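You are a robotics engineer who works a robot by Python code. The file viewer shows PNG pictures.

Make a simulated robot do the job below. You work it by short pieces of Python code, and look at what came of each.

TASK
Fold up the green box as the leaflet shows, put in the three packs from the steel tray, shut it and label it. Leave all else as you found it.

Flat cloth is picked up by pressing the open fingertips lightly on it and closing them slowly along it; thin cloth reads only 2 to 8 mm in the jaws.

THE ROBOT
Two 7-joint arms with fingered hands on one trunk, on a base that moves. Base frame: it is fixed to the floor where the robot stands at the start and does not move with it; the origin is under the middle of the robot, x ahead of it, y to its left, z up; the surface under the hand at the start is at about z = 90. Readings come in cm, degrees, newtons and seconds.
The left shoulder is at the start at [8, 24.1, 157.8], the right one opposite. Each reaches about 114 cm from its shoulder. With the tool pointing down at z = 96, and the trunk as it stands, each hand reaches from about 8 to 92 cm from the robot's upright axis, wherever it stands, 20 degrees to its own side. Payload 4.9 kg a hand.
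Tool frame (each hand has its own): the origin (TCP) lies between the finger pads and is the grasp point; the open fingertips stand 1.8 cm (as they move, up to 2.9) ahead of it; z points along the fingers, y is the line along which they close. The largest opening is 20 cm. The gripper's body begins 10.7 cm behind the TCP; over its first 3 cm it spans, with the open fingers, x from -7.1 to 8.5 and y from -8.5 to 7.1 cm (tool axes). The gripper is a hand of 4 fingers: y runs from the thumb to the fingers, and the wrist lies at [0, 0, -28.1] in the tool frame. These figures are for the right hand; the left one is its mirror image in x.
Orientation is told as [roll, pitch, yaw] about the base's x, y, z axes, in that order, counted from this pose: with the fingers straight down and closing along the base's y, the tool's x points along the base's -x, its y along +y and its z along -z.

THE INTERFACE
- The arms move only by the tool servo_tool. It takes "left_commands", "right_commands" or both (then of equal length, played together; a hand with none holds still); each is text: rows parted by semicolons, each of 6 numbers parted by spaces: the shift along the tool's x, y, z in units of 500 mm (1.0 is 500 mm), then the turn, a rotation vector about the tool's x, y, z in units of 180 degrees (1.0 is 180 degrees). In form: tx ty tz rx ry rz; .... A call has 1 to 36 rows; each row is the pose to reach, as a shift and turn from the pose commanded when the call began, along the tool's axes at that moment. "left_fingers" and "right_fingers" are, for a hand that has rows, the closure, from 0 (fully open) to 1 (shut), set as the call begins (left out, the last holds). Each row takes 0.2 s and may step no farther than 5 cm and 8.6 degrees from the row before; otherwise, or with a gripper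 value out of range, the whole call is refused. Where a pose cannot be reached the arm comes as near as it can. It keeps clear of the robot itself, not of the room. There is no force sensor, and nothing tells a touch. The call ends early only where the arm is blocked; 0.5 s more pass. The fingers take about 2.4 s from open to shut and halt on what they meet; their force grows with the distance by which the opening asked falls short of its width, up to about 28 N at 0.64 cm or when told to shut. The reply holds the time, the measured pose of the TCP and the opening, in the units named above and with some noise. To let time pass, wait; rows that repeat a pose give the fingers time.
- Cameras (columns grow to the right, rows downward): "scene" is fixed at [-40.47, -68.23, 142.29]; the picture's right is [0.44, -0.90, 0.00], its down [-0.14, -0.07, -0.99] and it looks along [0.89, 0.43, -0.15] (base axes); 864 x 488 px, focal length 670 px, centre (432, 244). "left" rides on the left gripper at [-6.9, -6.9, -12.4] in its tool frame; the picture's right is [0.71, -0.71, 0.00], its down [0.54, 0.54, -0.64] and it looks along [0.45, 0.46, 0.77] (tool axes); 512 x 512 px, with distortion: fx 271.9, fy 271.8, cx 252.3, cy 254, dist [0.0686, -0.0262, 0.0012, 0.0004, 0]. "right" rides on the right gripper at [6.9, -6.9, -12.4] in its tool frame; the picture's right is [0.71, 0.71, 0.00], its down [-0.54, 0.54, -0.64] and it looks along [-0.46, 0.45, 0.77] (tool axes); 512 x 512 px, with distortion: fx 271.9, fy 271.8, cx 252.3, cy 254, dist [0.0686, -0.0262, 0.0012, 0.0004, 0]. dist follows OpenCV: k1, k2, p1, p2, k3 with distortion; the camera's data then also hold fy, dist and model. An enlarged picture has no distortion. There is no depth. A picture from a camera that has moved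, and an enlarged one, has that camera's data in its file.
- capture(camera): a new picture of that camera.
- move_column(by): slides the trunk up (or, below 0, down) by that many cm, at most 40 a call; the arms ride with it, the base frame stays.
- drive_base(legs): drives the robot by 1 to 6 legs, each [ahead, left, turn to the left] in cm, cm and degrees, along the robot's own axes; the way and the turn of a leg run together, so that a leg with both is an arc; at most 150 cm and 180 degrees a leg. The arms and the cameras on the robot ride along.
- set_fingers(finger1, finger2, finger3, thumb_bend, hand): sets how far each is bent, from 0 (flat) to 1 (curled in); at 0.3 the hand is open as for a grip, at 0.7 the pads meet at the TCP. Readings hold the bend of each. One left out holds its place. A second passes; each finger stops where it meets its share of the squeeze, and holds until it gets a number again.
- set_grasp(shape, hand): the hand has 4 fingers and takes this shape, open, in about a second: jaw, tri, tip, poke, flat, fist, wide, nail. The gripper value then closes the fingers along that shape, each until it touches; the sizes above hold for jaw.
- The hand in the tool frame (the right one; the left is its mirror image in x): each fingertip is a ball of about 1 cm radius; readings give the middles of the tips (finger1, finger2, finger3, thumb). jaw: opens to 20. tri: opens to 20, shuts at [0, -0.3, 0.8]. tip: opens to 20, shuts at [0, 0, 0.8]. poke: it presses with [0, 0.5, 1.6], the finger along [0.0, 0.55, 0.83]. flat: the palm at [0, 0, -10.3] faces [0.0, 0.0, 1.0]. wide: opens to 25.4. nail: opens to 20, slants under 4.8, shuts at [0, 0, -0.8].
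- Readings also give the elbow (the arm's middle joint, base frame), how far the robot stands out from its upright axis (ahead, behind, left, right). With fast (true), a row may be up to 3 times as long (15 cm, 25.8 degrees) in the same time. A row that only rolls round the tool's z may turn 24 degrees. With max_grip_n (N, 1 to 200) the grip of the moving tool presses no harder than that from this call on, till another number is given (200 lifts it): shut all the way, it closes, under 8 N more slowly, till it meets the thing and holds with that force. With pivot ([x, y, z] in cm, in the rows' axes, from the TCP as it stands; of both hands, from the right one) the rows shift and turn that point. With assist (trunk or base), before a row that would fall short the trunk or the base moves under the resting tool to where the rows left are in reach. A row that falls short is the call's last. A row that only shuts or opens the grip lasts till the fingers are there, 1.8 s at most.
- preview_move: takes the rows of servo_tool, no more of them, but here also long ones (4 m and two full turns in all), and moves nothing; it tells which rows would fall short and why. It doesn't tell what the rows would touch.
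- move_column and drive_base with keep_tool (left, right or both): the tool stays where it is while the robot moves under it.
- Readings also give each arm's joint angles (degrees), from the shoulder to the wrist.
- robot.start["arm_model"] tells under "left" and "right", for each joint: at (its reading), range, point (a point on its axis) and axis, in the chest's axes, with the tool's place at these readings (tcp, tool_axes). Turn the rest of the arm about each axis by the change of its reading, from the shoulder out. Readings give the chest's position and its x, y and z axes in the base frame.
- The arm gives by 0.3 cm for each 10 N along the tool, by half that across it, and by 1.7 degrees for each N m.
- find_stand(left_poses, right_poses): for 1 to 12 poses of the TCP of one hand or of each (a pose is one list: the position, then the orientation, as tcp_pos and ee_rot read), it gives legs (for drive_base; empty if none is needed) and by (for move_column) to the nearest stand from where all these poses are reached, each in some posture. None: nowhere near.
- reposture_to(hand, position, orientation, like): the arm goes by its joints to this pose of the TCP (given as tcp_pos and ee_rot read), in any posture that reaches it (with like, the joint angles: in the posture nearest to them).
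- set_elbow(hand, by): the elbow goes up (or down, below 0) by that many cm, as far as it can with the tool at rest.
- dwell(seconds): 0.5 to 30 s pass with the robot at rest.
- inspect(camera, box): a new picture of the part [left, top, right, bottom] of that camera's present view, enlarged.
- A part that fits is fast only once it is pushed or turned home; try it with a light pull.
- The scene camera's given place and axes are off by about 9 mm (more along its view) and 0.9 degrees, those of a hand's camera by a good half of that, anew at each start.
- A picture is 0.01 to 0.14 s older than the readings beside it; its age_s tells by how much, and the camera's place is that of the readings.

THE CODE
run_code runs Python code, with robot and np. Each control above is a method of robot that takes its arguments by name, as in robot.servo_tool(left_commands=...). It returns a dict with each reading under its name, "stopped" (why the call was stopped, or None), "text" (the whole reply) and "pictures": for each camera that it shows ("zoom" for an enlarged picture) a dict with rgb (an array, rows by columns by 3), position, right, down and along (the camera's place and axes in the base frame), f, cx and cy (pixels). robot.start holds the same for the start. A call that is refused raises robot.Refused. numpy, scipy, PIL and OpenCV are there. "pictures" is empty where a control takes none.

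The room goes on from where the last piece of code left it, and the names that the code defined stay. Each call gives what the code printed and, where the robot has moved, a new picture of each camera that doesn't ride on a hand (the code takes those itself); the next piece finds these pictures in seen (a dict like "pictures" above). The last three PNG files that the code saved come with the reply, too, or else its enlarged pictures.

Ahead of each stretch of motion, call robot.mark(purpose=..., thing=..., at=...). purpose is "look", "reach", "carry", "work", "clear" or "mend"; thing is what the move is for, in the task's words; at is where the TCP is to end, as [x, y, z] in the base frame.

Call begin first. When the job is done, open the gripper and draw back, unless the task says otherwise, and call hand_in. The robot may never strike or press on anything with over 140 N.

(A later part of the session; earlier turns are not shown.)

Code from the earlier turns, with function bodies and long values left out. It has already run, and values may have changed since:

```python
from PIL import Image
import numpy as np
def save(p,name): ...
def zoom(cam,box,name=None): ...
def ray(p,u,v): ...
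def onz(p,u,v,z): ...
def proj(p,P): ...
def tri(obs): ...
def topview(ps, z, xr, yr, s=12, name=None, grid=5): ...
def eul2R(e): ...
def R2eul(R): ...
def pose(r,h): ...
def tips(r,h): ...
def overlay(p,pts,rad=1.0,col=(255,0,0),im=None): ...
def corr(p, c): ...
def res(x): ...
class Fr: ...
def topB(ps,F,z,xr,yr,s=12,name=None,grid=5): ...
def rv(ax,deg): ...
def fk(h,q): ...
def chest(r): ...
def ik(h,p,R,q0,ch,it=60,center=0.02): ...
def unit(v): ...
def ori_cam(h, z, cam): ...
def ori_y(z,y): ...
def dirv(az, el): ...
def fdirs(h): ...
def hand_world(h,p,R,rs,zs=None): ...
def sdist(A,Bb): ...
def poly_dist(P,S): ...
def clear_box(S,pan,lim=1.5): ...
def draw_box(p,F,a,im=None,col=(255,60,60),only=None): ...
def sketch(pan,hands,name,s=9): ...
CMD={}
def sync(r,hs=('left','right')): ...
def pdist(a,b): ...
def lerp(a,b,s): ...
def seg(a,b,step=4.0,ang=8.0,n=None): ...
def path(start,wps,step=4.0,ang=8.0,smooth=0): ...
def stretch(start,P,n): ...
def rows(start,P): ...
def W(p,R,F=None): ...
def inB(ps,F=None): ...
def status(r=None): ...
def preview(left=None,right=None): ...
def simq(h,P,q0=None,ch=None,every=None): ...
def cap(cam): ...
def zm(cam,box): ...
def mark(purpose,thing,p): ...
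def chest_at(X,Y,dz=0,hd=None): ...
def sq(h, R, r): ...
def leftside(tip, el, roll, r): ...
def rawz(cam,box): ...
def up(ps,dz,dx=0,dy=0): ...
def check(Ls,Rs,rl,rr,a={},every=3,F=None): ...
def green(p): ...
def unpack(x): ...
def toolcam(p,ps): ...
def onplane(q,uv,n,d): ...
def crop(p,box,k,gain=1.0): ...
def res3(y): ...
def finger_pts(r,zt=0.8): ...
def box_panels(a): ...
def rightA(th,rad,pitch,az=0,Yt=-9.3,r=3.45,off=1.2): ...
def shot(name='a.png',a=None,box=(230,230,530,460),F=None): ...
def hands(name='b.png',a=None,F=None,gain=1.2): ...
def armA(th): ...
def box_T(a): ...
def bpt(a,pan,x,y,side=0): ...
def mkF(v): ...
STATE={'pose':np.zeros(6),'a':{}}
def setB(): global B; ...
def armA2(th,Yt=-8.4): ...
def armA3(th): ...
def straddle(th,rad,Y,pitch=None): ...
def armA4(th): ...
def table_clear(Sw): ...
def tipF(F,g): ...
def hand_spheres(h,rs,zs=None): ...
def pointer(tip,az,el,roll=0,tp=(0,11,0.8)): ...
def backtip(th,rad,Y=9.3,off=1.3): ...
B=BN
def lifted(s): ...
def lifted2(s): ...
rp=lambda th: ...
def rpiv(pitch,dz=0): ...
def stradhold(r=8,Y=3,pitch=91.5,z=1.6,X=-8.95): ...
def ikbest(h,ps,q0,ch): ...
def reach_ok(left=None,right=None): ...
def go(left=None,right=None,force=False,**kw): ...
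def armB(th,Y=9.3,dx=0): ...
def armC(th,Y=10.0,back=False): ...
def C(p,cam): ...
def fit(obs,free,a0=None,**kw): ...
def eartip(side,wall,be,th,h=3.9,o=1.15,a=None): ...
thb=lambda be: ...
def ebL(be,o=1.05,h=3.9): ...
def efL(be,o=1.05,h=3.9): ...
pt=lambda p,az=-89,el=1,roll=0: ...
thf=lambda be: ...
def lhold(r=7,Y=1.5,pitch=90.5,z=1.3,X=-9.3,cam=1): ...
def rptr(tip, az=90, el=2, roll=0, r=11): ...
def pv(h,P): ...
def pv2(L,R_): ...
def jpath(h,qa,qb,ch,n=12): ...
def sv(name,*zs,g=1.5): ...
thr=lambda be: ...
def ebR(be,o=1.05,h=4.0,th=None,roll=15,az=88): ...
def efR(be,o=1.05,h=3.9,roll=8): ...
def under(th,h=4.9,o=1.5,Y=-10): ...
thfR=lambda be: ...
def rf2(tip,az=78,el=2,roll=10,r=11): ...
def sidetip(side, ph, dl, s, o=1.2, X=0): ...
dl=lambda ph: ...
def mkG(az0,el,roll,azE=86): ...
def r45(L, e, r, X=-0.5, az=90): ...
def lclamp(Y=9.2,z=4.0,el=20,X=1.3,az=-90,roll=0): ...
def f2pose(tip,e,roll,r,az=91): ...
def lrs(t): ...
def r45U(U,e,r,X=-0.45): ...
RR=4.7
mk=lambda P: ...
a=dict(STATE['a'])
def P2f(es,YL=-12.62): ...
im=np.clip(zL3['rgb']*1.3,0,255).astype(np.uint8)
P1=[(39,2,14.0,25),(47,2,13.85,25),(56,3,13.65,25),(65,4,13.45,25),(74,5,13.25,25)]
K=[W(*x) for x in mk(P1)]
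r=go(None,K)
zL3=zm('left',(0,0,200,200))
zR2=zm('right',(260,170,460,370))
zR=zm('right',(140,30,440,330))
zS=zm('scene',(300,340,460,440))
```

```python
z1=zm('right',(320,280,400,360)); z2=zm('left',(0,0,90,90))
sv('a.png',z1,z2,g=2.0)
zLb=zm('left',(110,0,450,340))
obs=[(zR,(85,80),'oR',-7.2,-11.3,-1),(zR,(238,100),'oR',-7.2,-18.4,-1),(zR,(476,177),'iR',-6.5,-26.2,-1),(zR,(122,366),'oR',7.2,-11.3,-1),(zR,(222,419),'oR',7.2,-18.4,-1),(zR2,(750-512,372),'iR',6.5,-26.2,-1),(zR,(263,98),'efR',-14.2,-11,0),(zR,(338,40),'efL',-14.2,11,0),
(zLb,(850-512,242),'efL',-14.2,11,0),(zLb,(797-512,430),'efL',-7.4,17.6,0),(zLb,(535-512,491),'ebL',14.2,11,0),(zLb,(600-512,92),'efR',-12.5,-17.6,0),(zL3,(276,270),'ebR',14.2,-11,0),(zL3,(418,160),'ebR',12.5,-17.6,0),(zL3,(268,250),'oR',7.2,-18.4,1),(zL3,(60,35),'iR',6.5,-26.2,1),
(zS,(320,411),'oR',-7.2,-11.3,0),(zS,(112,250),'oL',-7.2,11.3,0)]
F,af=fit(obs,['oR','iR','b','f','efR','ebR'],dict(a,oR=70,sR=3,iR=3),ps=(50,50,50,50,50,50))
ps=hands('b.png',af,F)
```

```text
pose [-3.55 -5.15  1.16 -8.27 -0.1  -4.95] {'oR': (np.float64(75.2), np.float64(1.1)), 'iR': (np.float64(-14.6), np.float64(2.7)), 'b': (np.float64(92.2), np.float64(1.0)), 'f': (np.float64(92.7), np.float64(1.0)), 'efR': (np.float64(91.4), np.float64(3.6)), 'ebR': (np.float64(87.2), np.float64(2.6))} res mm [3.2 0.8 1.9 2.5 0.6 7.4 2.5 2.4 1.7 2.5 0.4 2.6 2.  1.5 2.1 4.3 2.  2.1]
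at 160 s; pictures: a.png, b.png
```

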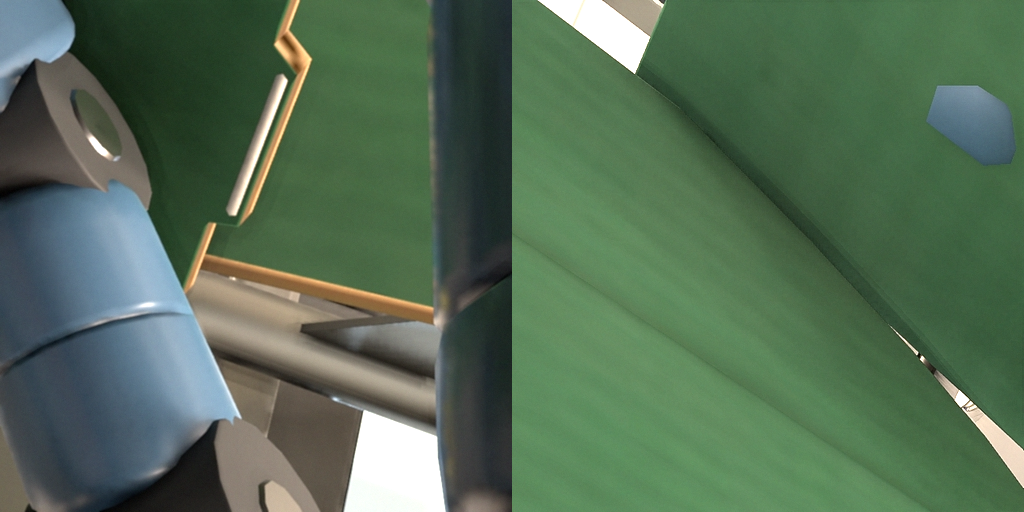

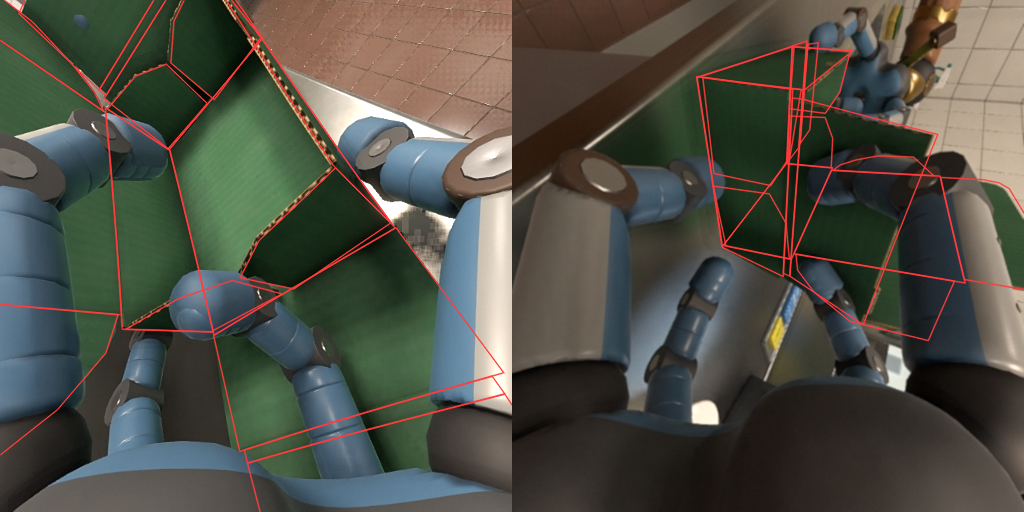

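```python
K=[W(*x) for x in mk([(67,3,13.5,25),(61,2.5,13.6,25)])]
mark('mend','green box: free the inner wall from the dust flap',K[-1][0])
r=go(None,K)
r=robot.set_fingers(thumb_bend=0.475,hand='left'); print(r['left_bend'],r['clock'],r['left_fingertips'])
a.update(oR=61,sR=2,iR=2,b=80)
ps=hands('b.png',a); z=shot('c.png',a,(280,245,500,465))
z1=zm('right',(260,170,460,370)); z2=zm('left',(0,0,200,200)); sv('a.png',z1,z2,g=2.0)
```

```text
left B [-0.99 10.02  4.51] err [-0.01 -0.06  0.18] [ 0.2   0.1  -0.14] w 8.44 q [59.1, 27.2, -82.6, 80.1, 97.8, -78.1, 0.4] bend [0.46, 0.39, 1.0, 0.47]
right B [ -0.55 -20.52   9.24] err [-0.1   0.05 -0.05] [0.02 0.04 0.  ] w 7.19 q [90.2, 60.3, -116.4, 94.9, 128.5, -57.7, -53.9] bend [0.55, 0.55, 0.55, 0.56]
t 160.6 stopped None
[0.46, 0.37, 1.0, 0.47] 161.5 [[-6.96, 0.0, 0.79], [-0.19, 9.27, 1.13], [-2.58, 0.0, -5.84], [0.02, -6.56, 0.73]]
at 161 s; pictures: scene, b.png, c.png, a.png
```

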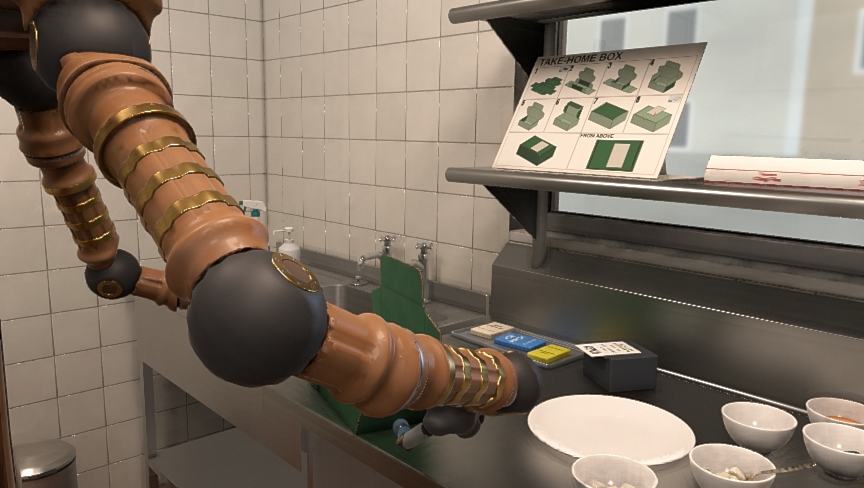

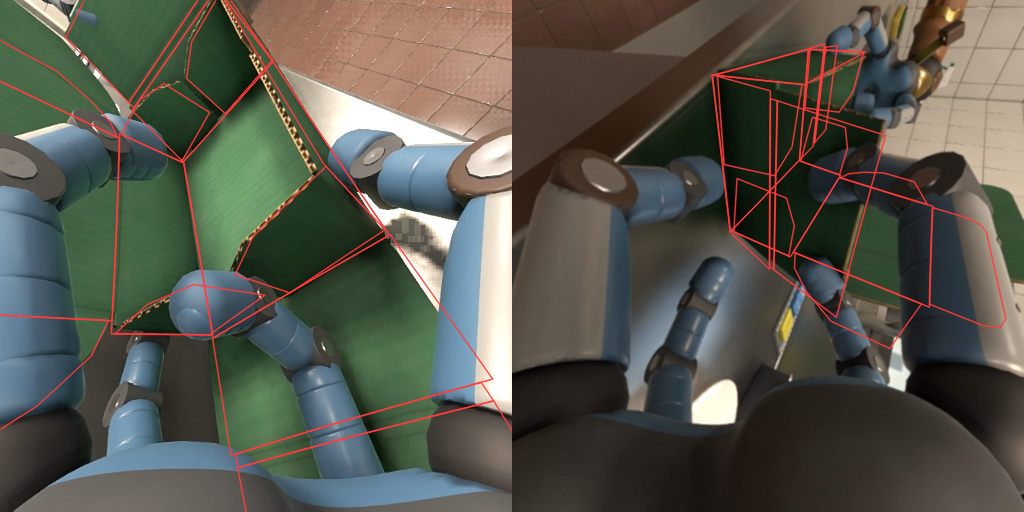

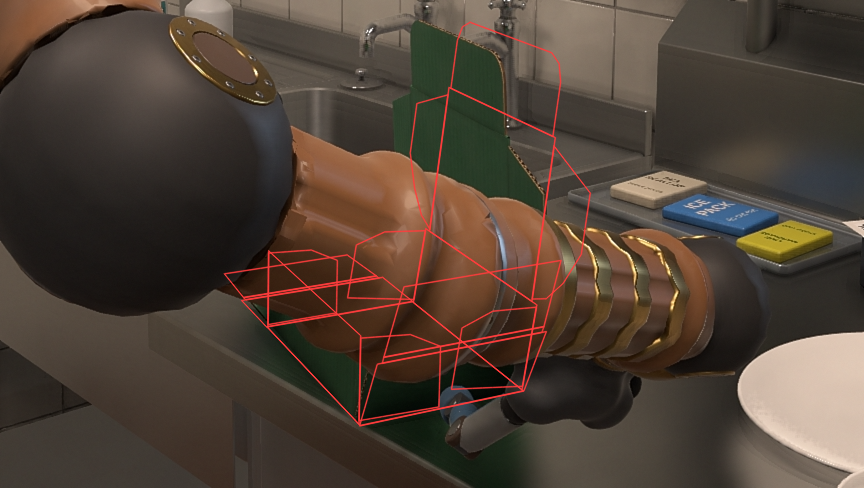

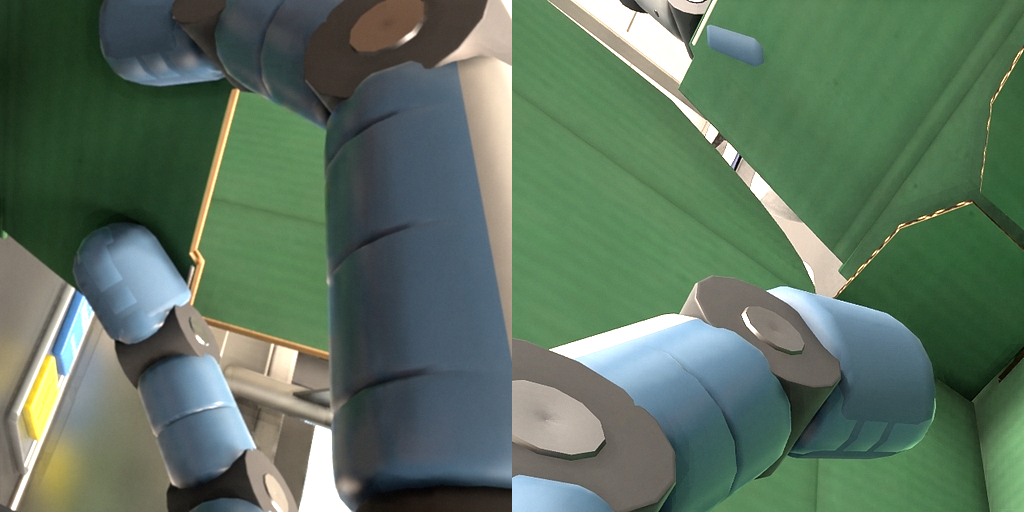

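```python
r=robot.set_fingers(finger2=0.345,hand='left'); print(r['left_bend'],r['clock'],r['left_fingertips'])
a.update(b=85)
ps=hands('b.png',a); z=shot('c.png',a,(350,245,470,385))
zL=zm('left',(110,0,450,340)); zL3=zm('left',(0,0,200,200)); sv('a.png',zL,zL3,g=1.8)
```

```text
[0.46, 0.33, 1.0, 0.46] 162.4 [[-6.96, 0.0, 0.79], [-0.19, 10.31, 1.06], [-2.58, 0.0, -5.84], [-0.02, -6.89, 0.87]]
at 162 s; pictures: scene, b.png, c.png, a.png
```

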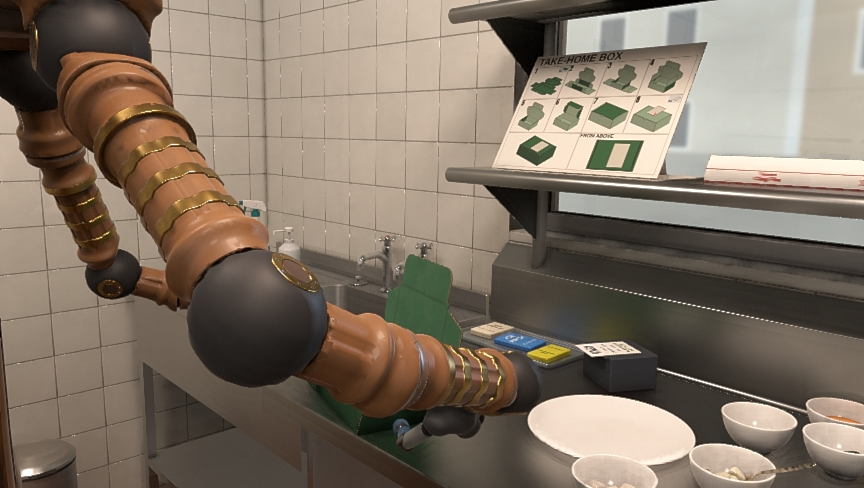

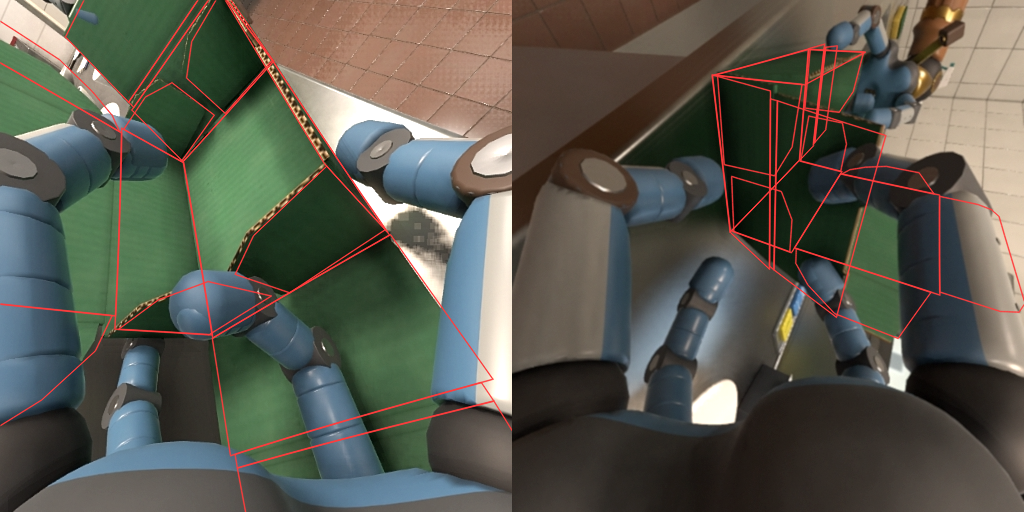

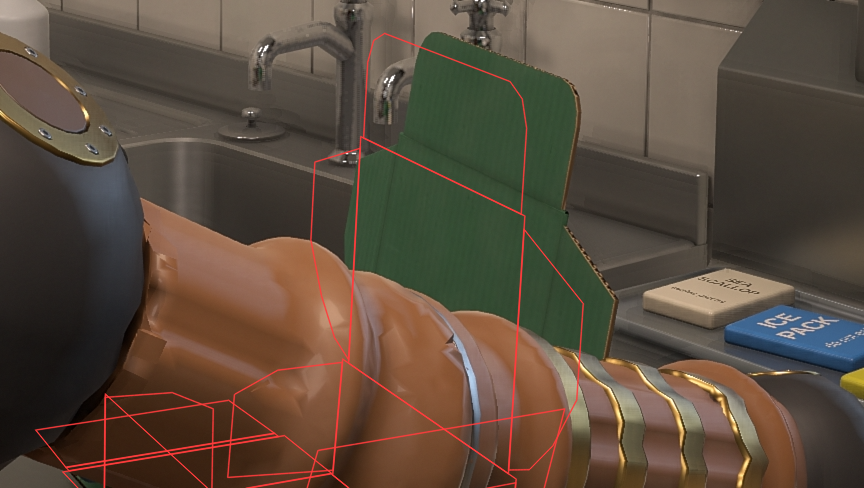

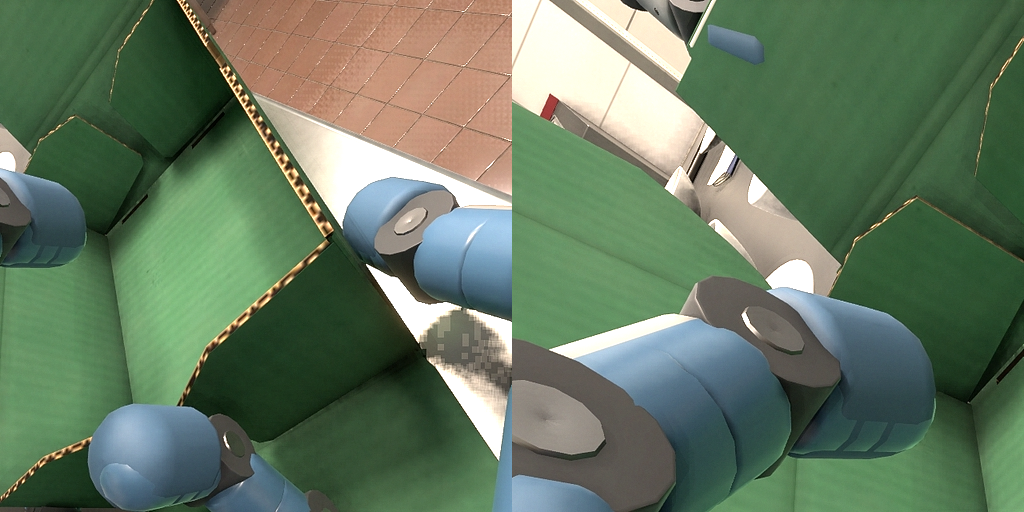

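```python
STATE['pose']=np.array([-3.15,-5.3,0,-8.6,0,0.]); setB()
mk=lambda P:[r45U(sidetip(-1,ph,d_,s,o=0.98)[1:],e,RR) for ph,d_,s,e in P]
K=[W(*x) for x in mk([(68,3,13.3,25),(76,5,13.05,25),(83,6.5,12.85,25),(87,8,12.75,26)])]
mark('work','green box: fold the right side wall up',K[-1][0])
r=go(None,K)
print(np.round(B.b(tips(r,'right')),1)); print(np.round(B.b(tips(r,'left')),1))
a.update(oR=87,sR=8,iR=8,b=77)
ps=hands('b.png',a); z=shot('c.png',a,(280,245,500,465))
```

```text
left B [-1.16  9.98  4.47] err [ 0.01 -0.02  0.14] [ 0.09  0.12 -0.14] w 8.29 q [59.1, 27.2, -82.6, 80.0, 97.8, -78.1, 0.3] bend [0.46, 0.33, 1.0, 0.46]
right B [ -0.54 -13.75  10.36] err [-0.09 -0.06 -0.12] [0.31 0.13 0.08] w 7.19 q [85.7, 60.9, -117.8, 100.6, 125.8, -49.3, -47.6] bend [0.55, 0.55, 0.55, 0.56]
t 163.6 stopped None
[[ -3.9 -11.6  13. ]
 [  2.7 -11.6  13. ]
 [  2.8 -14.4   7. ]
 [ -3.8 -14.4   7. ]]
[[-0.9  6.8 10.7]
 [ 9.2  9.   4.1]
 [-1.1 14.6  8.9]
 [-8.   9.1  4.4]]
at 164 s; pictures: scene, b.png, c.png
```

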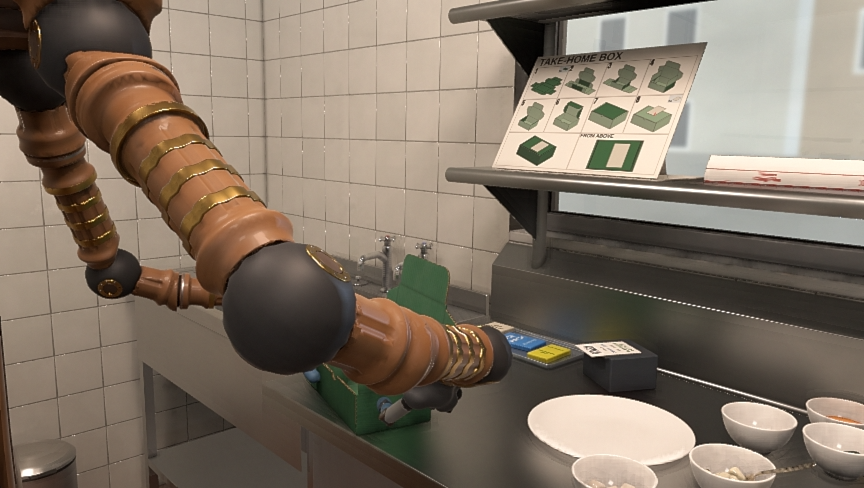

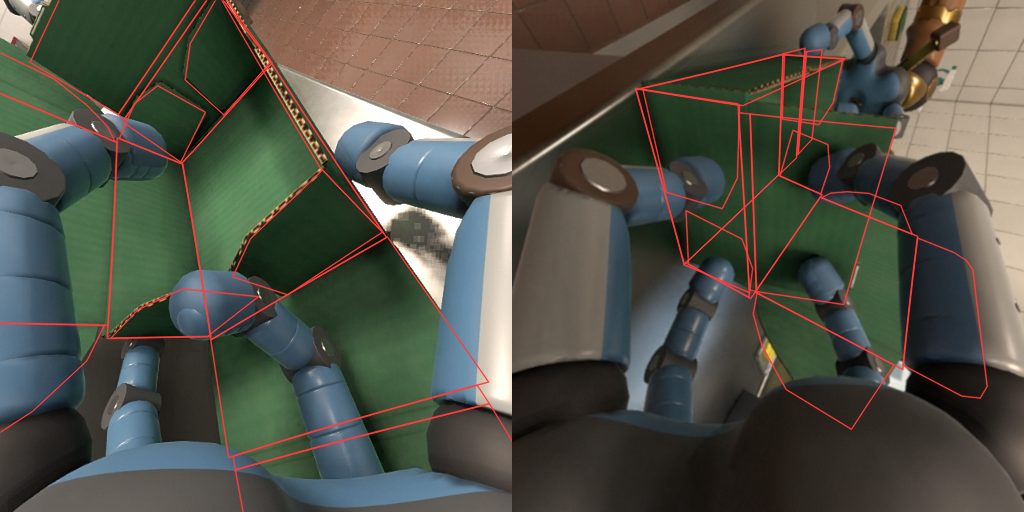

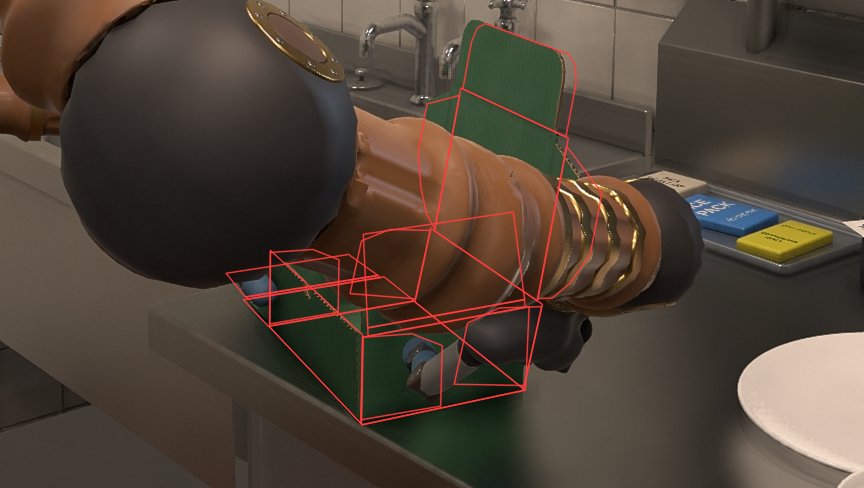

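```python
mark('work','green box: hold the front and back walls upright',CMD['left'][0])
r=robot.set_fingers(thumb_bend=0.54,hand='left'); print(r['left_bend'],r['clock'],r['left_fingertips'])
a.update(b=91)
ps=hands('b.png',a)
zL=zm('left',(20,0,420,400)); zR=zm('right',(110,30,430,350)); sv('a.png',zL,zR,g=2.0); zS=zm('scene',(300,340,460,440)); sv('c.png',zS,g=1.8)
```

```text
[0.46, 0.34, 1.0, 0.51] 164.4 [[-6.96, 0.0, 0.79], [-0.16, 9.88, 1.0], [-2.58, 0.0, -5.84], [-0.02, -5.99, 0.95]]
at 164 s; pictures: scene, b.png, a.png, c.png
```

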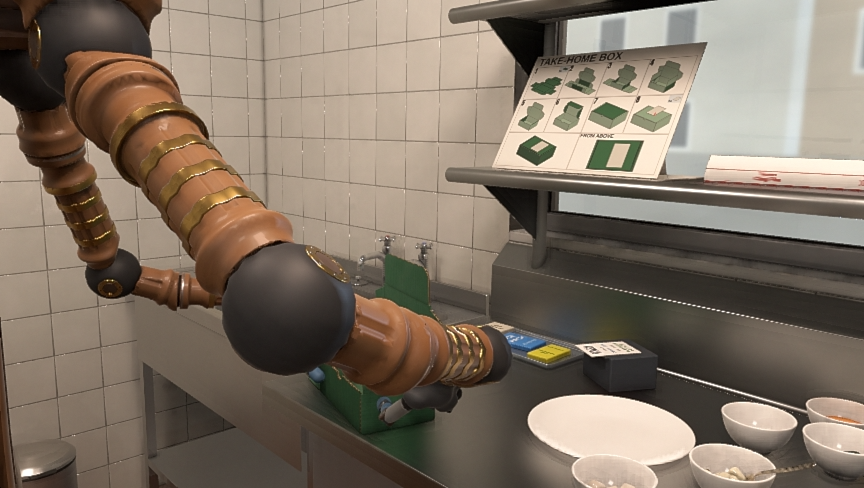

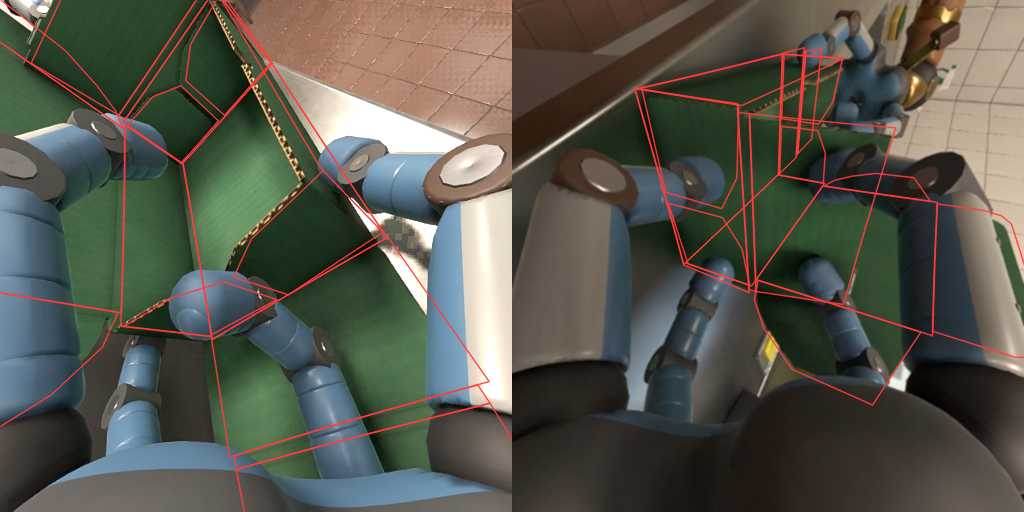

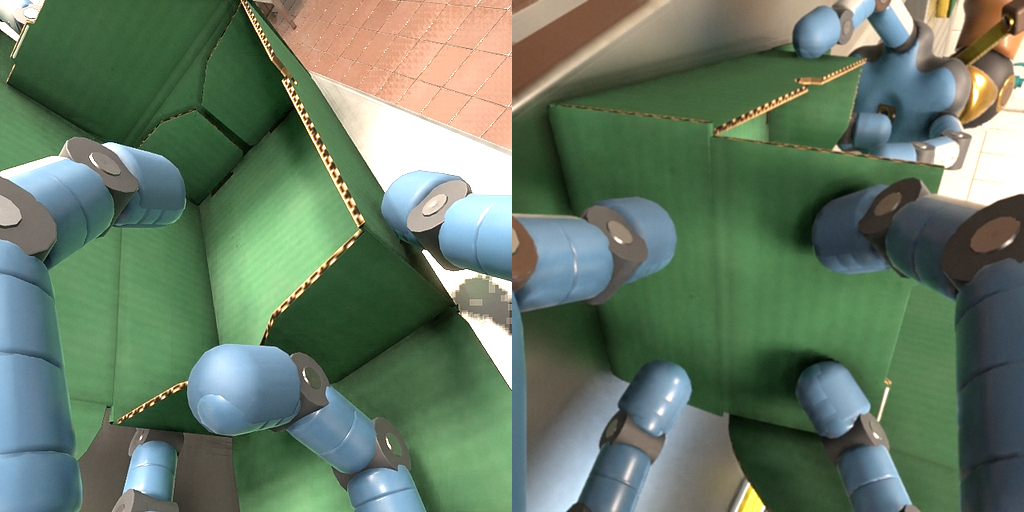

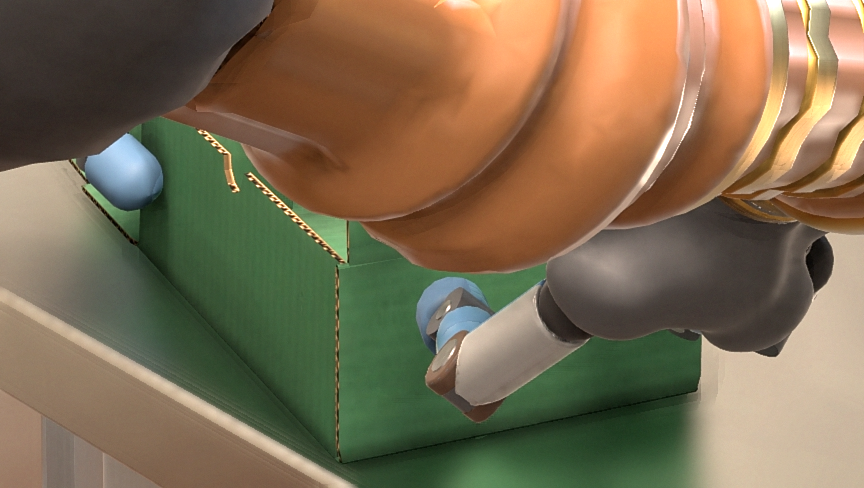

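```python
obs=[(zR,(551-512,105),'oR',-7.2,-11.3,-1),(zR,(711-512,123),'oR',-7.2,-18.4,-1),(zR,(942-512,168),'iR',-6.5,-26.2,-1),(zR,(612-512,371),'oR',7.2,-11.3,-1),(zR,(724-512,413),'oR',7.2,-18.4,-1),(zR,(865-512,61),'efL',-14.2,11,0),
(zL,(362,228),'efL',-14.2,11,0),(zL,(116,423),'ebL',14.2,11,0),(zL,(458,308),'base',-7.15,11.15,1),(zL,(201,108),'efR',-12.5,-17.6,0),(zL,(195,111),'ebR',12.5,-17.6,0),(zL,(9,82),'iR',6.5,-26.2,1),(zL,(223,185),'base',3.75,-10.6,1),
(zS,(338,461),'oR',-7.2,-11.3,0),(zS,(135,243),'oL',-7.2,11.3,0),(zS,(697,392),'oR',7.2,-11.3,-1),(zS,(337,264),'oR',-7.2,-18.4,-1)]
F,af=fit(obs,['oR','iR','b','f','efR','ebR'],dict(a,oR=88,sR=5,iR=5),ps=(50,50,50,50,50,50))
setB(); a=dict(STATE['a']); ps=hands('b.png',a)
print(np.round(B.b(tips(r,'right')),1)); print(np.round(B.b(tips(r,'left')),1))
```

```text
pose [-2.59 -5.28  0.12 -8.89 -0.06  0.39] {'oR': (np.float64(95.1), np.float64(1.0)), 'iR': (np.float64(-9.2), np.float64(3.1)), 'b': (np.float64(89.0), np.float64(0.7)), 'f': (np.float64(92.7), np.float64(1.1)), 'efR': (np.float64(89.0), np.float64(3.7)), 'ebR': (np.float64(88.3), np.float64(2.3))} res mm [3.7 0.2 3.4 5.9 0.4 1.2 1.1 0.2 1.  3.9 0.  0.4 0.8 0.7 1.6 2.3 2.2]
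[[ -4.3 -11.7  13. ]
 [  2.2 -11.7  13. ]
 [  2.3 -14.5   7. ]
 [ -4.3 -14.5   7. ]]
[[-1.5  6.9 10.6]
 [ 8.1  9.2  3.8]
 [-1.7 14.6  8.7]
 [-7.7  9.   4.2]]
at 164 s; pictures: b.png
```

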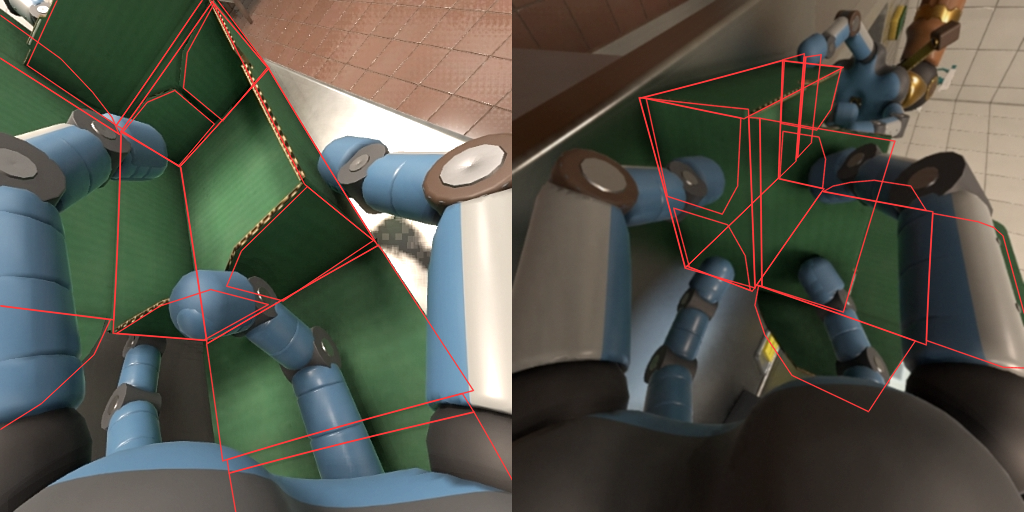

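```python
STATE['pose']=np.array([-2.6,-5.33,0,-8.9,0,0.]); setB(); a.update(oR=90,b=90,f=92,l=0,ebR=90,efR=90)
P2=[(90,10,12.8,30),(90,17,12.8,37),(90,23.5,12.8,44.5),(90,30,12.75,52.5),(90,37,12.7,60.5),(90,45,12.6,68),(90,53,12.5,72),(90,60,12.45,73)]
K2=mk(P2); p0=CMD['right']
for x,p in zip(K2,P2):
    aa=dict(a); aa.update(oR=p[0],sR=p[1],iR=p[1]); xx=W(*x)
    Lt=x[0]+x[1]@np.array([-RR,0,.8]); Ut=x[0]+x[1]@np.array([0,RR,.8]); A=hand_world('right',*x,RR)
    print(np.round(pdist(p0,xx),1),'L',np.round(Lt,1),'U',np.round(Ut,1),clear_box(A,box_panels(aa),0.8)); p0=xx
print(pv('right',[W(*x) for x in K2]))
```

```text
[1.1 4. ] L [  2.9 -13.8   7.4] U [  2.9 -10.5  13.1] {'dR': 0.4, 'iR': -0.3}
[0.9 7. ] L [  2.9 -13.2   7.5] U [ 2.9 -9.2 12.8] {'dR': 0.4, 'oR': 0.7, 'sR': 0.7, 'iR': -0.2}
[0.8 7.5] L [  2.9 -12.9   7.5] U [ 2.9 -8.2 12.2] {'lid': 0.4, 'efR': 0.6, 'ebR': 0.6, 'dR': 0.4, 'oR': 0.3, 'sR': 0.3, 'iR': -0.2}
[0.7 8. ] L [  2.9 -12.6   7.4] U [ 2.9 -7.3 11.4] {'lid': 0.4, 'efR': 0.4, 'ebR': 0.4, 'dR': 0.7, 'oR': 0.1, 'sR': 0.1, 'iR': -0.2}
[0.8 8. ] L [  2.9 -12.4   7.1] U [ 2.9 -6.7 10.4] {'lid': 0.4, 'efR': 0.1, 'ebR': 0.2, 'oR': -0.1, 'sR': -0.0, 'iR': -0.2}
[0.9 7.5] L [  2.9 -12.4   6.6] U [ 2.9 -6.2  9.1] {'lid': 0.4, 'efR': 0.1, 'ebR': 0.1, 'oR': -0.2, 'sR': 0.2, 'iR': -0.2}
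[1.1 4. ] L [  2.9 -12.5   5.7] U [ 2.9 -6.2  7.7] {'lid': 0.4, 'efR': 0.2, 'ebR': 0.2, 'oR': -0.1, 'sR': 0.8, 'iR': -0.3}
[1.1 1. ] L [  2.9 -12.7   4.6] U [ 2.9 -6.4  6.6] {'lid': 0.4, 'efR': 0.4, 'ebR': 0.4, 'oR': 0.2, 'iR': -0.3}
every row is in reach
at 164 s; pictures: scene
```

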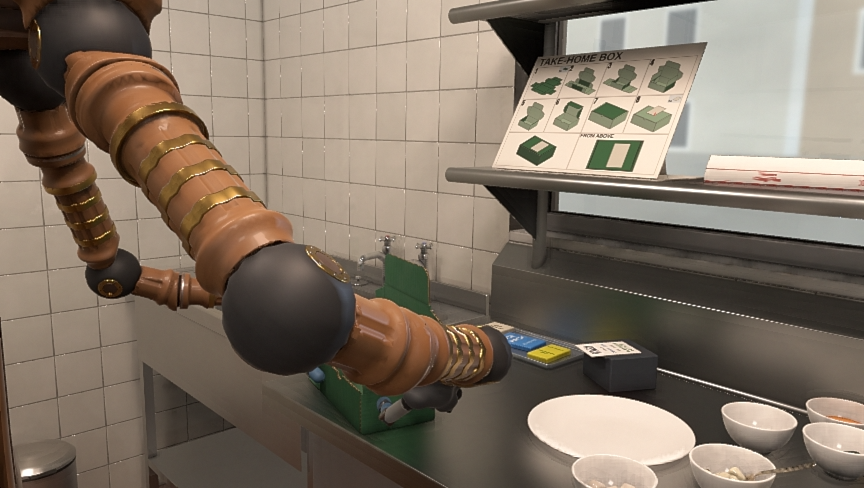

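```python
K=[W(*x) for x in K2]
mark('work','green box: roll the right inner wall over',K[-1][0])
r=go(None,K)
print(np.round(B.b(tips(r,'right')),1)); print(np.round(B.b(tips(r,'left')),1))
a.update(sR=60,iR=60)
ps=hands('b.png',a); zL=zm('left',(80,0,330,250)); zR=zm('right',(110,30,430,350)); sv('a.png',zL,zR,g=2.0); zS=zm('scene',(300,330,470,440)); sv('c.png',zS,g=1.8)
```

```text
left B [-1.81 10.09  4.5 ] err [-0.04  0.15  0.17] [ 0.03 -0.23  0.  ] w 7.7 q [59.5, 27.2, -82.9, 80.5, 97.6, -78.0, 0.3] bend [0.46, 0.34, 1.0, 0.51]
right B [-0.44 -9.67  6.71] err [0.01 0.12 0.34] [ 0.54 -0.14  0.31] w 7.23 q [48.9, 90.5, -130.1, 114.7, 75.1, -36.6, 33.0] bend [0.55, 0.55, 0.55, 0.56]
t 166.5 stopped None
[[ -3.7  -6.2   6.9]
 [  2.8  -6.2   6.8]
 [  2.9 -12.5   4.9]
 [ -3.7 -12.6   4.8]]
[[-1.6  7.  10.8]
 [ 8.1  9.3  4. ]
 [-1.8 14.7  8.9]
 [-7.8  9.   4.3]]
at 166 s; pictures: scene, b.png, a.png, c.png
```

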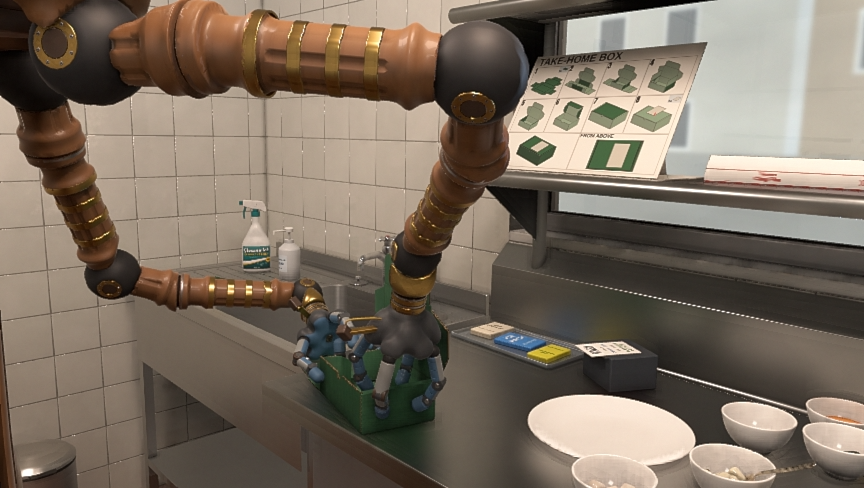

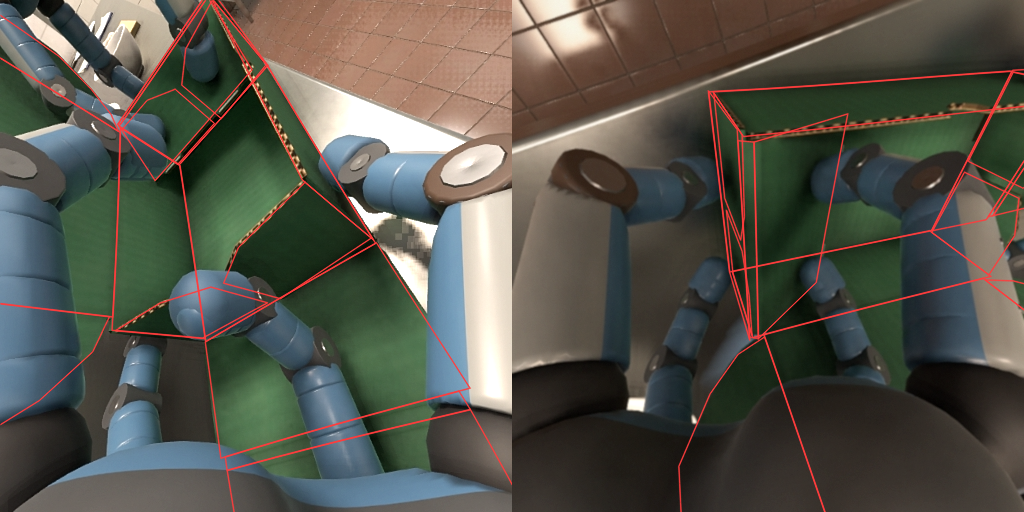

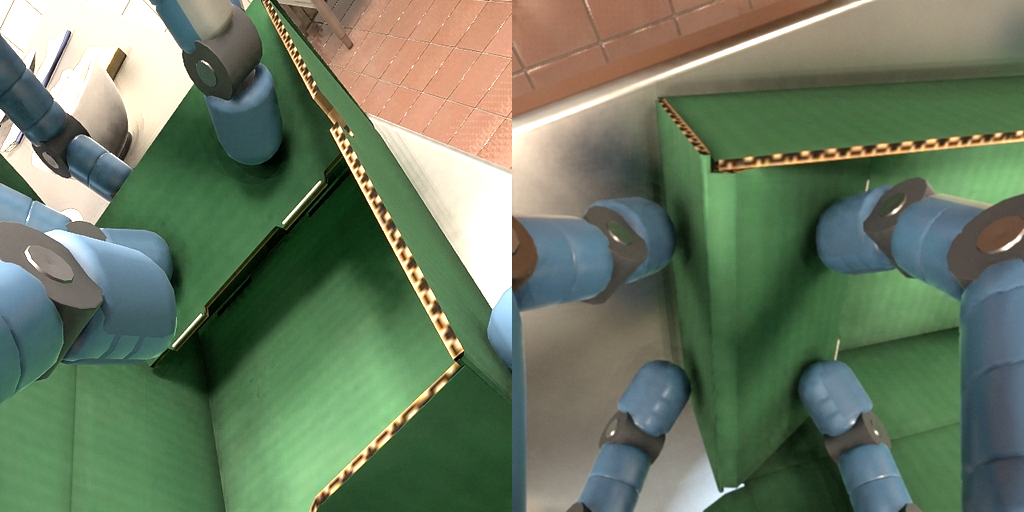

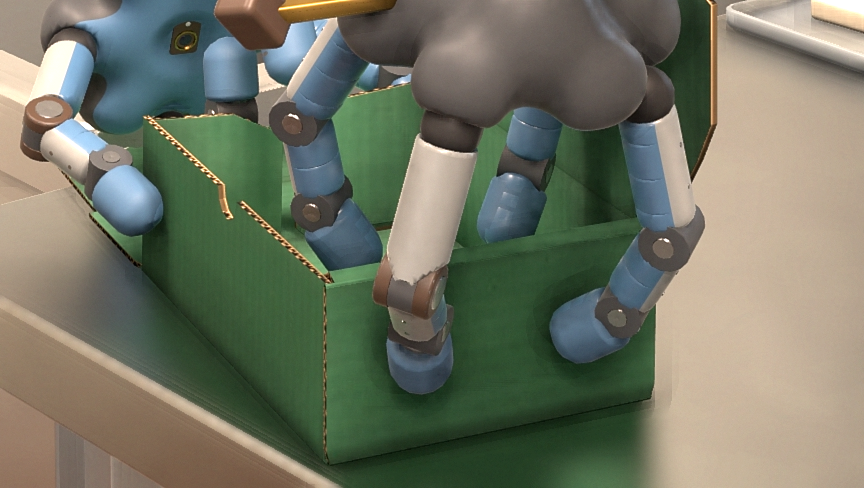

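```python
def r45c(c,e,X=-0.3,az=90):
    z=dirv(az,e); return np.array([X,c[0],c[1]])-z*0.8,ori_cam('right',z,dirv(az+90,0))
K=[W(*x) for x in [r45c((-9.85,4.65),79,-0.4),r45c((-10.45,3.8),85,-0.3),r45c((-11.0,3.25),89,-0.2),r45c((-11.05,3.1),90,-0.2)]]
mark('work','green box: press the right inner wall against the ears',K[-1][0])
r=go(None,K,rf=0.97)
print(r['text'][:200],'...',r['text'][-250:]); print(r['right_fingertips'])
print(np.round(B.b(tips(r,'right')),1)); print(np.round(B.b(tips(r,'left')),1))
a.update(sR=90,iR=90)
ps=hands('b.png',a); zL=zm('left',(130,20,300,190)); zR=zm('right',(150,60,430,340)); sv('a.png',zL,zR,g=2.2); zS=zm('scene',(300,330,470,440)); sv('c.png',zS,g=1.8)
```

```text
left B [-1.79 10.13  4.51] err [-0.02  0.19  0.18] [ 0.02 -0.16 -0.18] w 7.75 q [59.3, 27.2, -82.8, 80.0, 97.7, -78.0, -0.1] bend [0.46, 0.34, 1.0, 0.51]
right B [ -0.15 -10.93   3.8 ] err [ 0.05  0.12 -0.1 ] [ 0.07 -0.07  0.1 ] w 3.61 q [39.6, 88.4, -130.2, 110.8, 71.3, -53.4, 42.3] bend [0.65, 0.65, 0.72, 0.66]
t 167.8 stopped None
clock: 167.8
left_tcp_pos: [69.9, 5.6, 94.2]
left_ee_rot: [-5.0, -69.9, -120.3]
left_gripper_width: 7.75
left_shape: fingers
left_bend: [0.46, 0.34, 1.0, 0.51]
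left_fingertips: [[-6.96, 0.0, 0.79], [- ... nk travel left (down, up): [-52.8, 31.2]
robot x, y, heading: [17.52, 29.53, -26.7]
stands out: [68.9, 30.0, 48.6, 59.1]
chest position: [18.18, 29.23, 151.38]
chest axes: [[0.8951, -0.4458, -0.0041], [0.4458, 0.8951, 0.0003], [0.0036, -0.0021, 1.0]]
[[2.76, 0.18, 0.17], [0.08, 2.68, 0.2], [-1.03, 0.03, 0.19], [-0.03, -1.06, 0.29]]
[[ -2.   -8.9   3.6]
 [  1.7  -9.    3.6]
 [  0.6 -11.6   3.6]
 [ -0.9 -11.7   3.5]]
[[-1.6  7.  10.8]
 [ 8.1  9.3  4. ]
 [-1.7 14.7  8.9]
 [-7.8  9.1  4.3]]
at 168 s; pictures: scene, b.png, a.png, c.png
```

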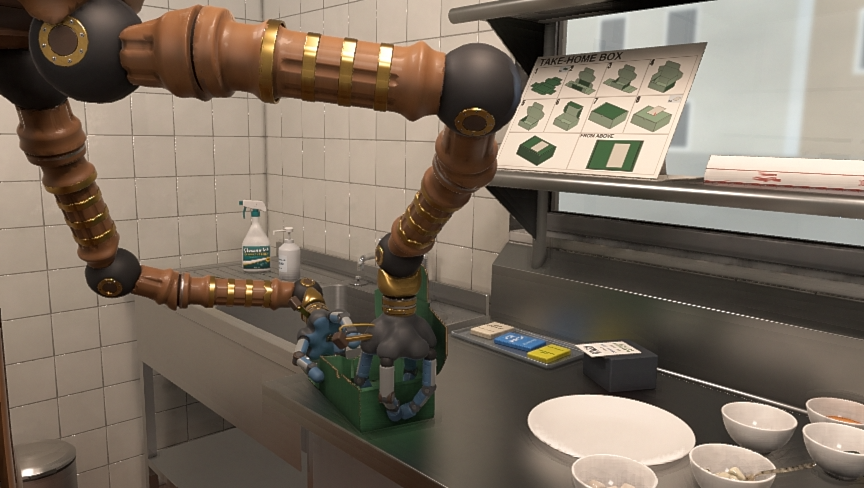

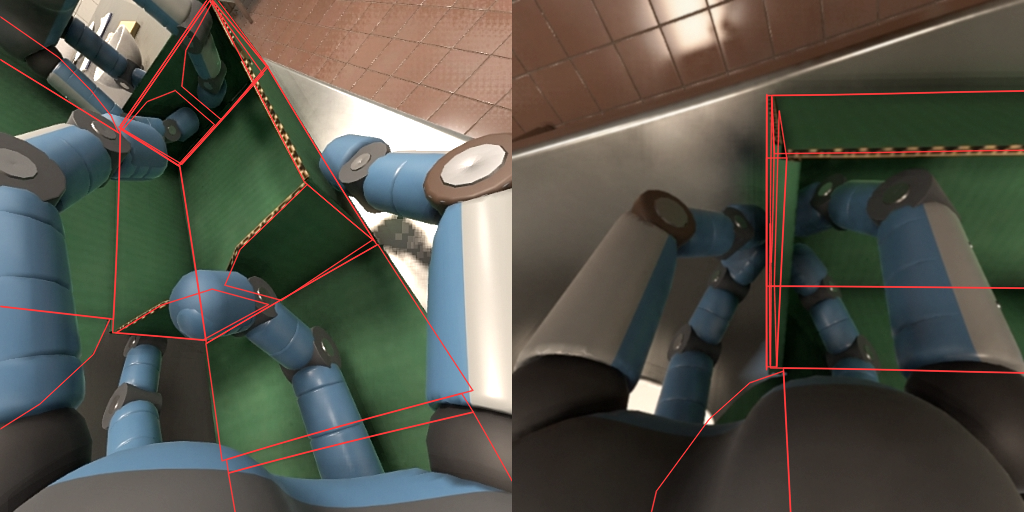

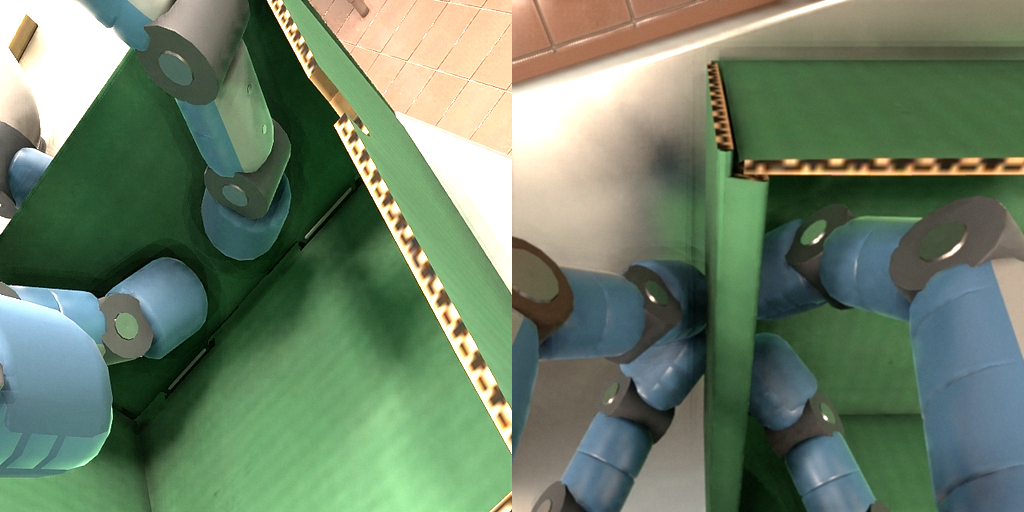

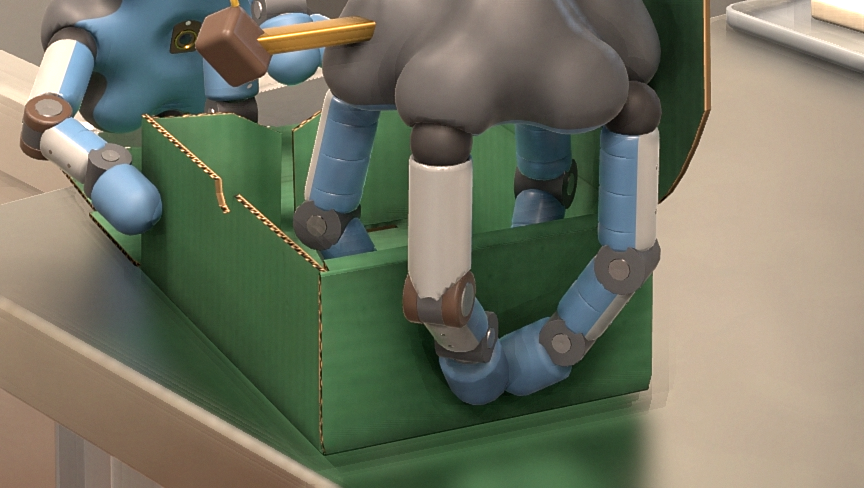

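```python
print([k for k in r.keys()]); print(r['text'][200:-250])
zA=zm('left',(170,85,260,175)); 
K=[W(*x) for x in [r45c((-10.95,2.5),90,-0.2),r45c((-10.9,2.05),90,-0.2)]]
mark('work','green box: press the right wall top down',K[-1][0])
r=go(None,K); print(r['text'][:60],r['right_fingertips'])
print(np.round(B.b(tips(r,'right')),1))
zL=zm('left',(170,85,260,175)); sv('a.png',zA,zL,g=3.0); zR=zm('right',(150,60,430,340)); sv('b.png',zR,g=2.2); zS=zm('scene',(300,330,470,440)); sv('c.png',zS,g=1.8)
```

```text
['stopped', 'text', 'clock', 'left_tcp_pos', 'left_ee_rot', 'left_gripper_width', 'left_shape', 'left_bend', 'left_fingertips', 'left_joint angles', 'left_elbow', 'right_tcp_pos', 'right_ee_rot', 'right_gripper_width', 'right_shape', 'right_bend', 'right_fingertips', 'right_joint angles', 'right_elbow', "right joints allow a turn about the tool's z of", 'trunk travel left (down, up)', 'robot x, y, heading', 'stands out', 'chest position', 'chest axes', 'pictures']
0.16, 9.88, 1.0], [-2.58, 0.0, -5.84], [0.0, -6.03, 1.01]]
left_joint angles: [59.3, 27.2, -82.8, 80.0, 97.7, -78.0, -0.1]
left_elbow: [55.04, 55.4, 111.67]
right_tcp_pos: [58.88, -12.42, 93.49]
right_ee_rot: [0.1, 0.0, -80.8]
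right_gripper_width: 3.61
right_shape: jaw
right_bend: [0.65, 0.65, 0.72, 0.66]
right_fingertips: [[2.76, 0.18, 0.17], [0.08, 2.68, 0.2], [-1.03, 0.03, 0.19], [-0.03, -1.06, 0.29]]
right_joint angles: [39.6, 88.4, -130.2, 110.8, 71.3, -53.4, 42.3]
right_elbow: [34.75, -35.11, 147.1]
right joints allow a turn about the tool's z of: [190.0, -220.0]
tru
left B [-1.91 10.19  4.51] err [-0.13  0.25  0.18] [ 0.13 -0.22 -0.1 ] w 7.74 q [59.2, 27.3, -82.7, 79.8, 97.8, -77.9, -0.3] bend [0.46, 0.34, 1.0, 0.51]
right B [ -0.06 -10.97   3.44] err [ 0.14 -0.07  0.59] [-0.07 -0.07 -0.  ] w 3.05 q [39.3, 87.8, -130.3, 109.9, 71.1, -53.6, 42.2] bend [0.68, 0.68, 0.72, 0.67]
t 168.8 stopped None
clock: 168.8
left_tcp_pos: [69.84, 5.72, 94.2]
left_ee_rot:  [[2.14, 0.19, 0.0], [0.18, 2.22, -0.05], [-0.99, 0.13, 0.21], [0.05, -0.88, 0.32]]
[[ -1.4  -9.3   3.4]
 [  1.4  -9.3   3.5]
 [  0.7 -11.6   3.2]
 [ -0.7 -11.6   3.1]]
at 169 s; pictures: scene, a.png, b.png, c.png
```

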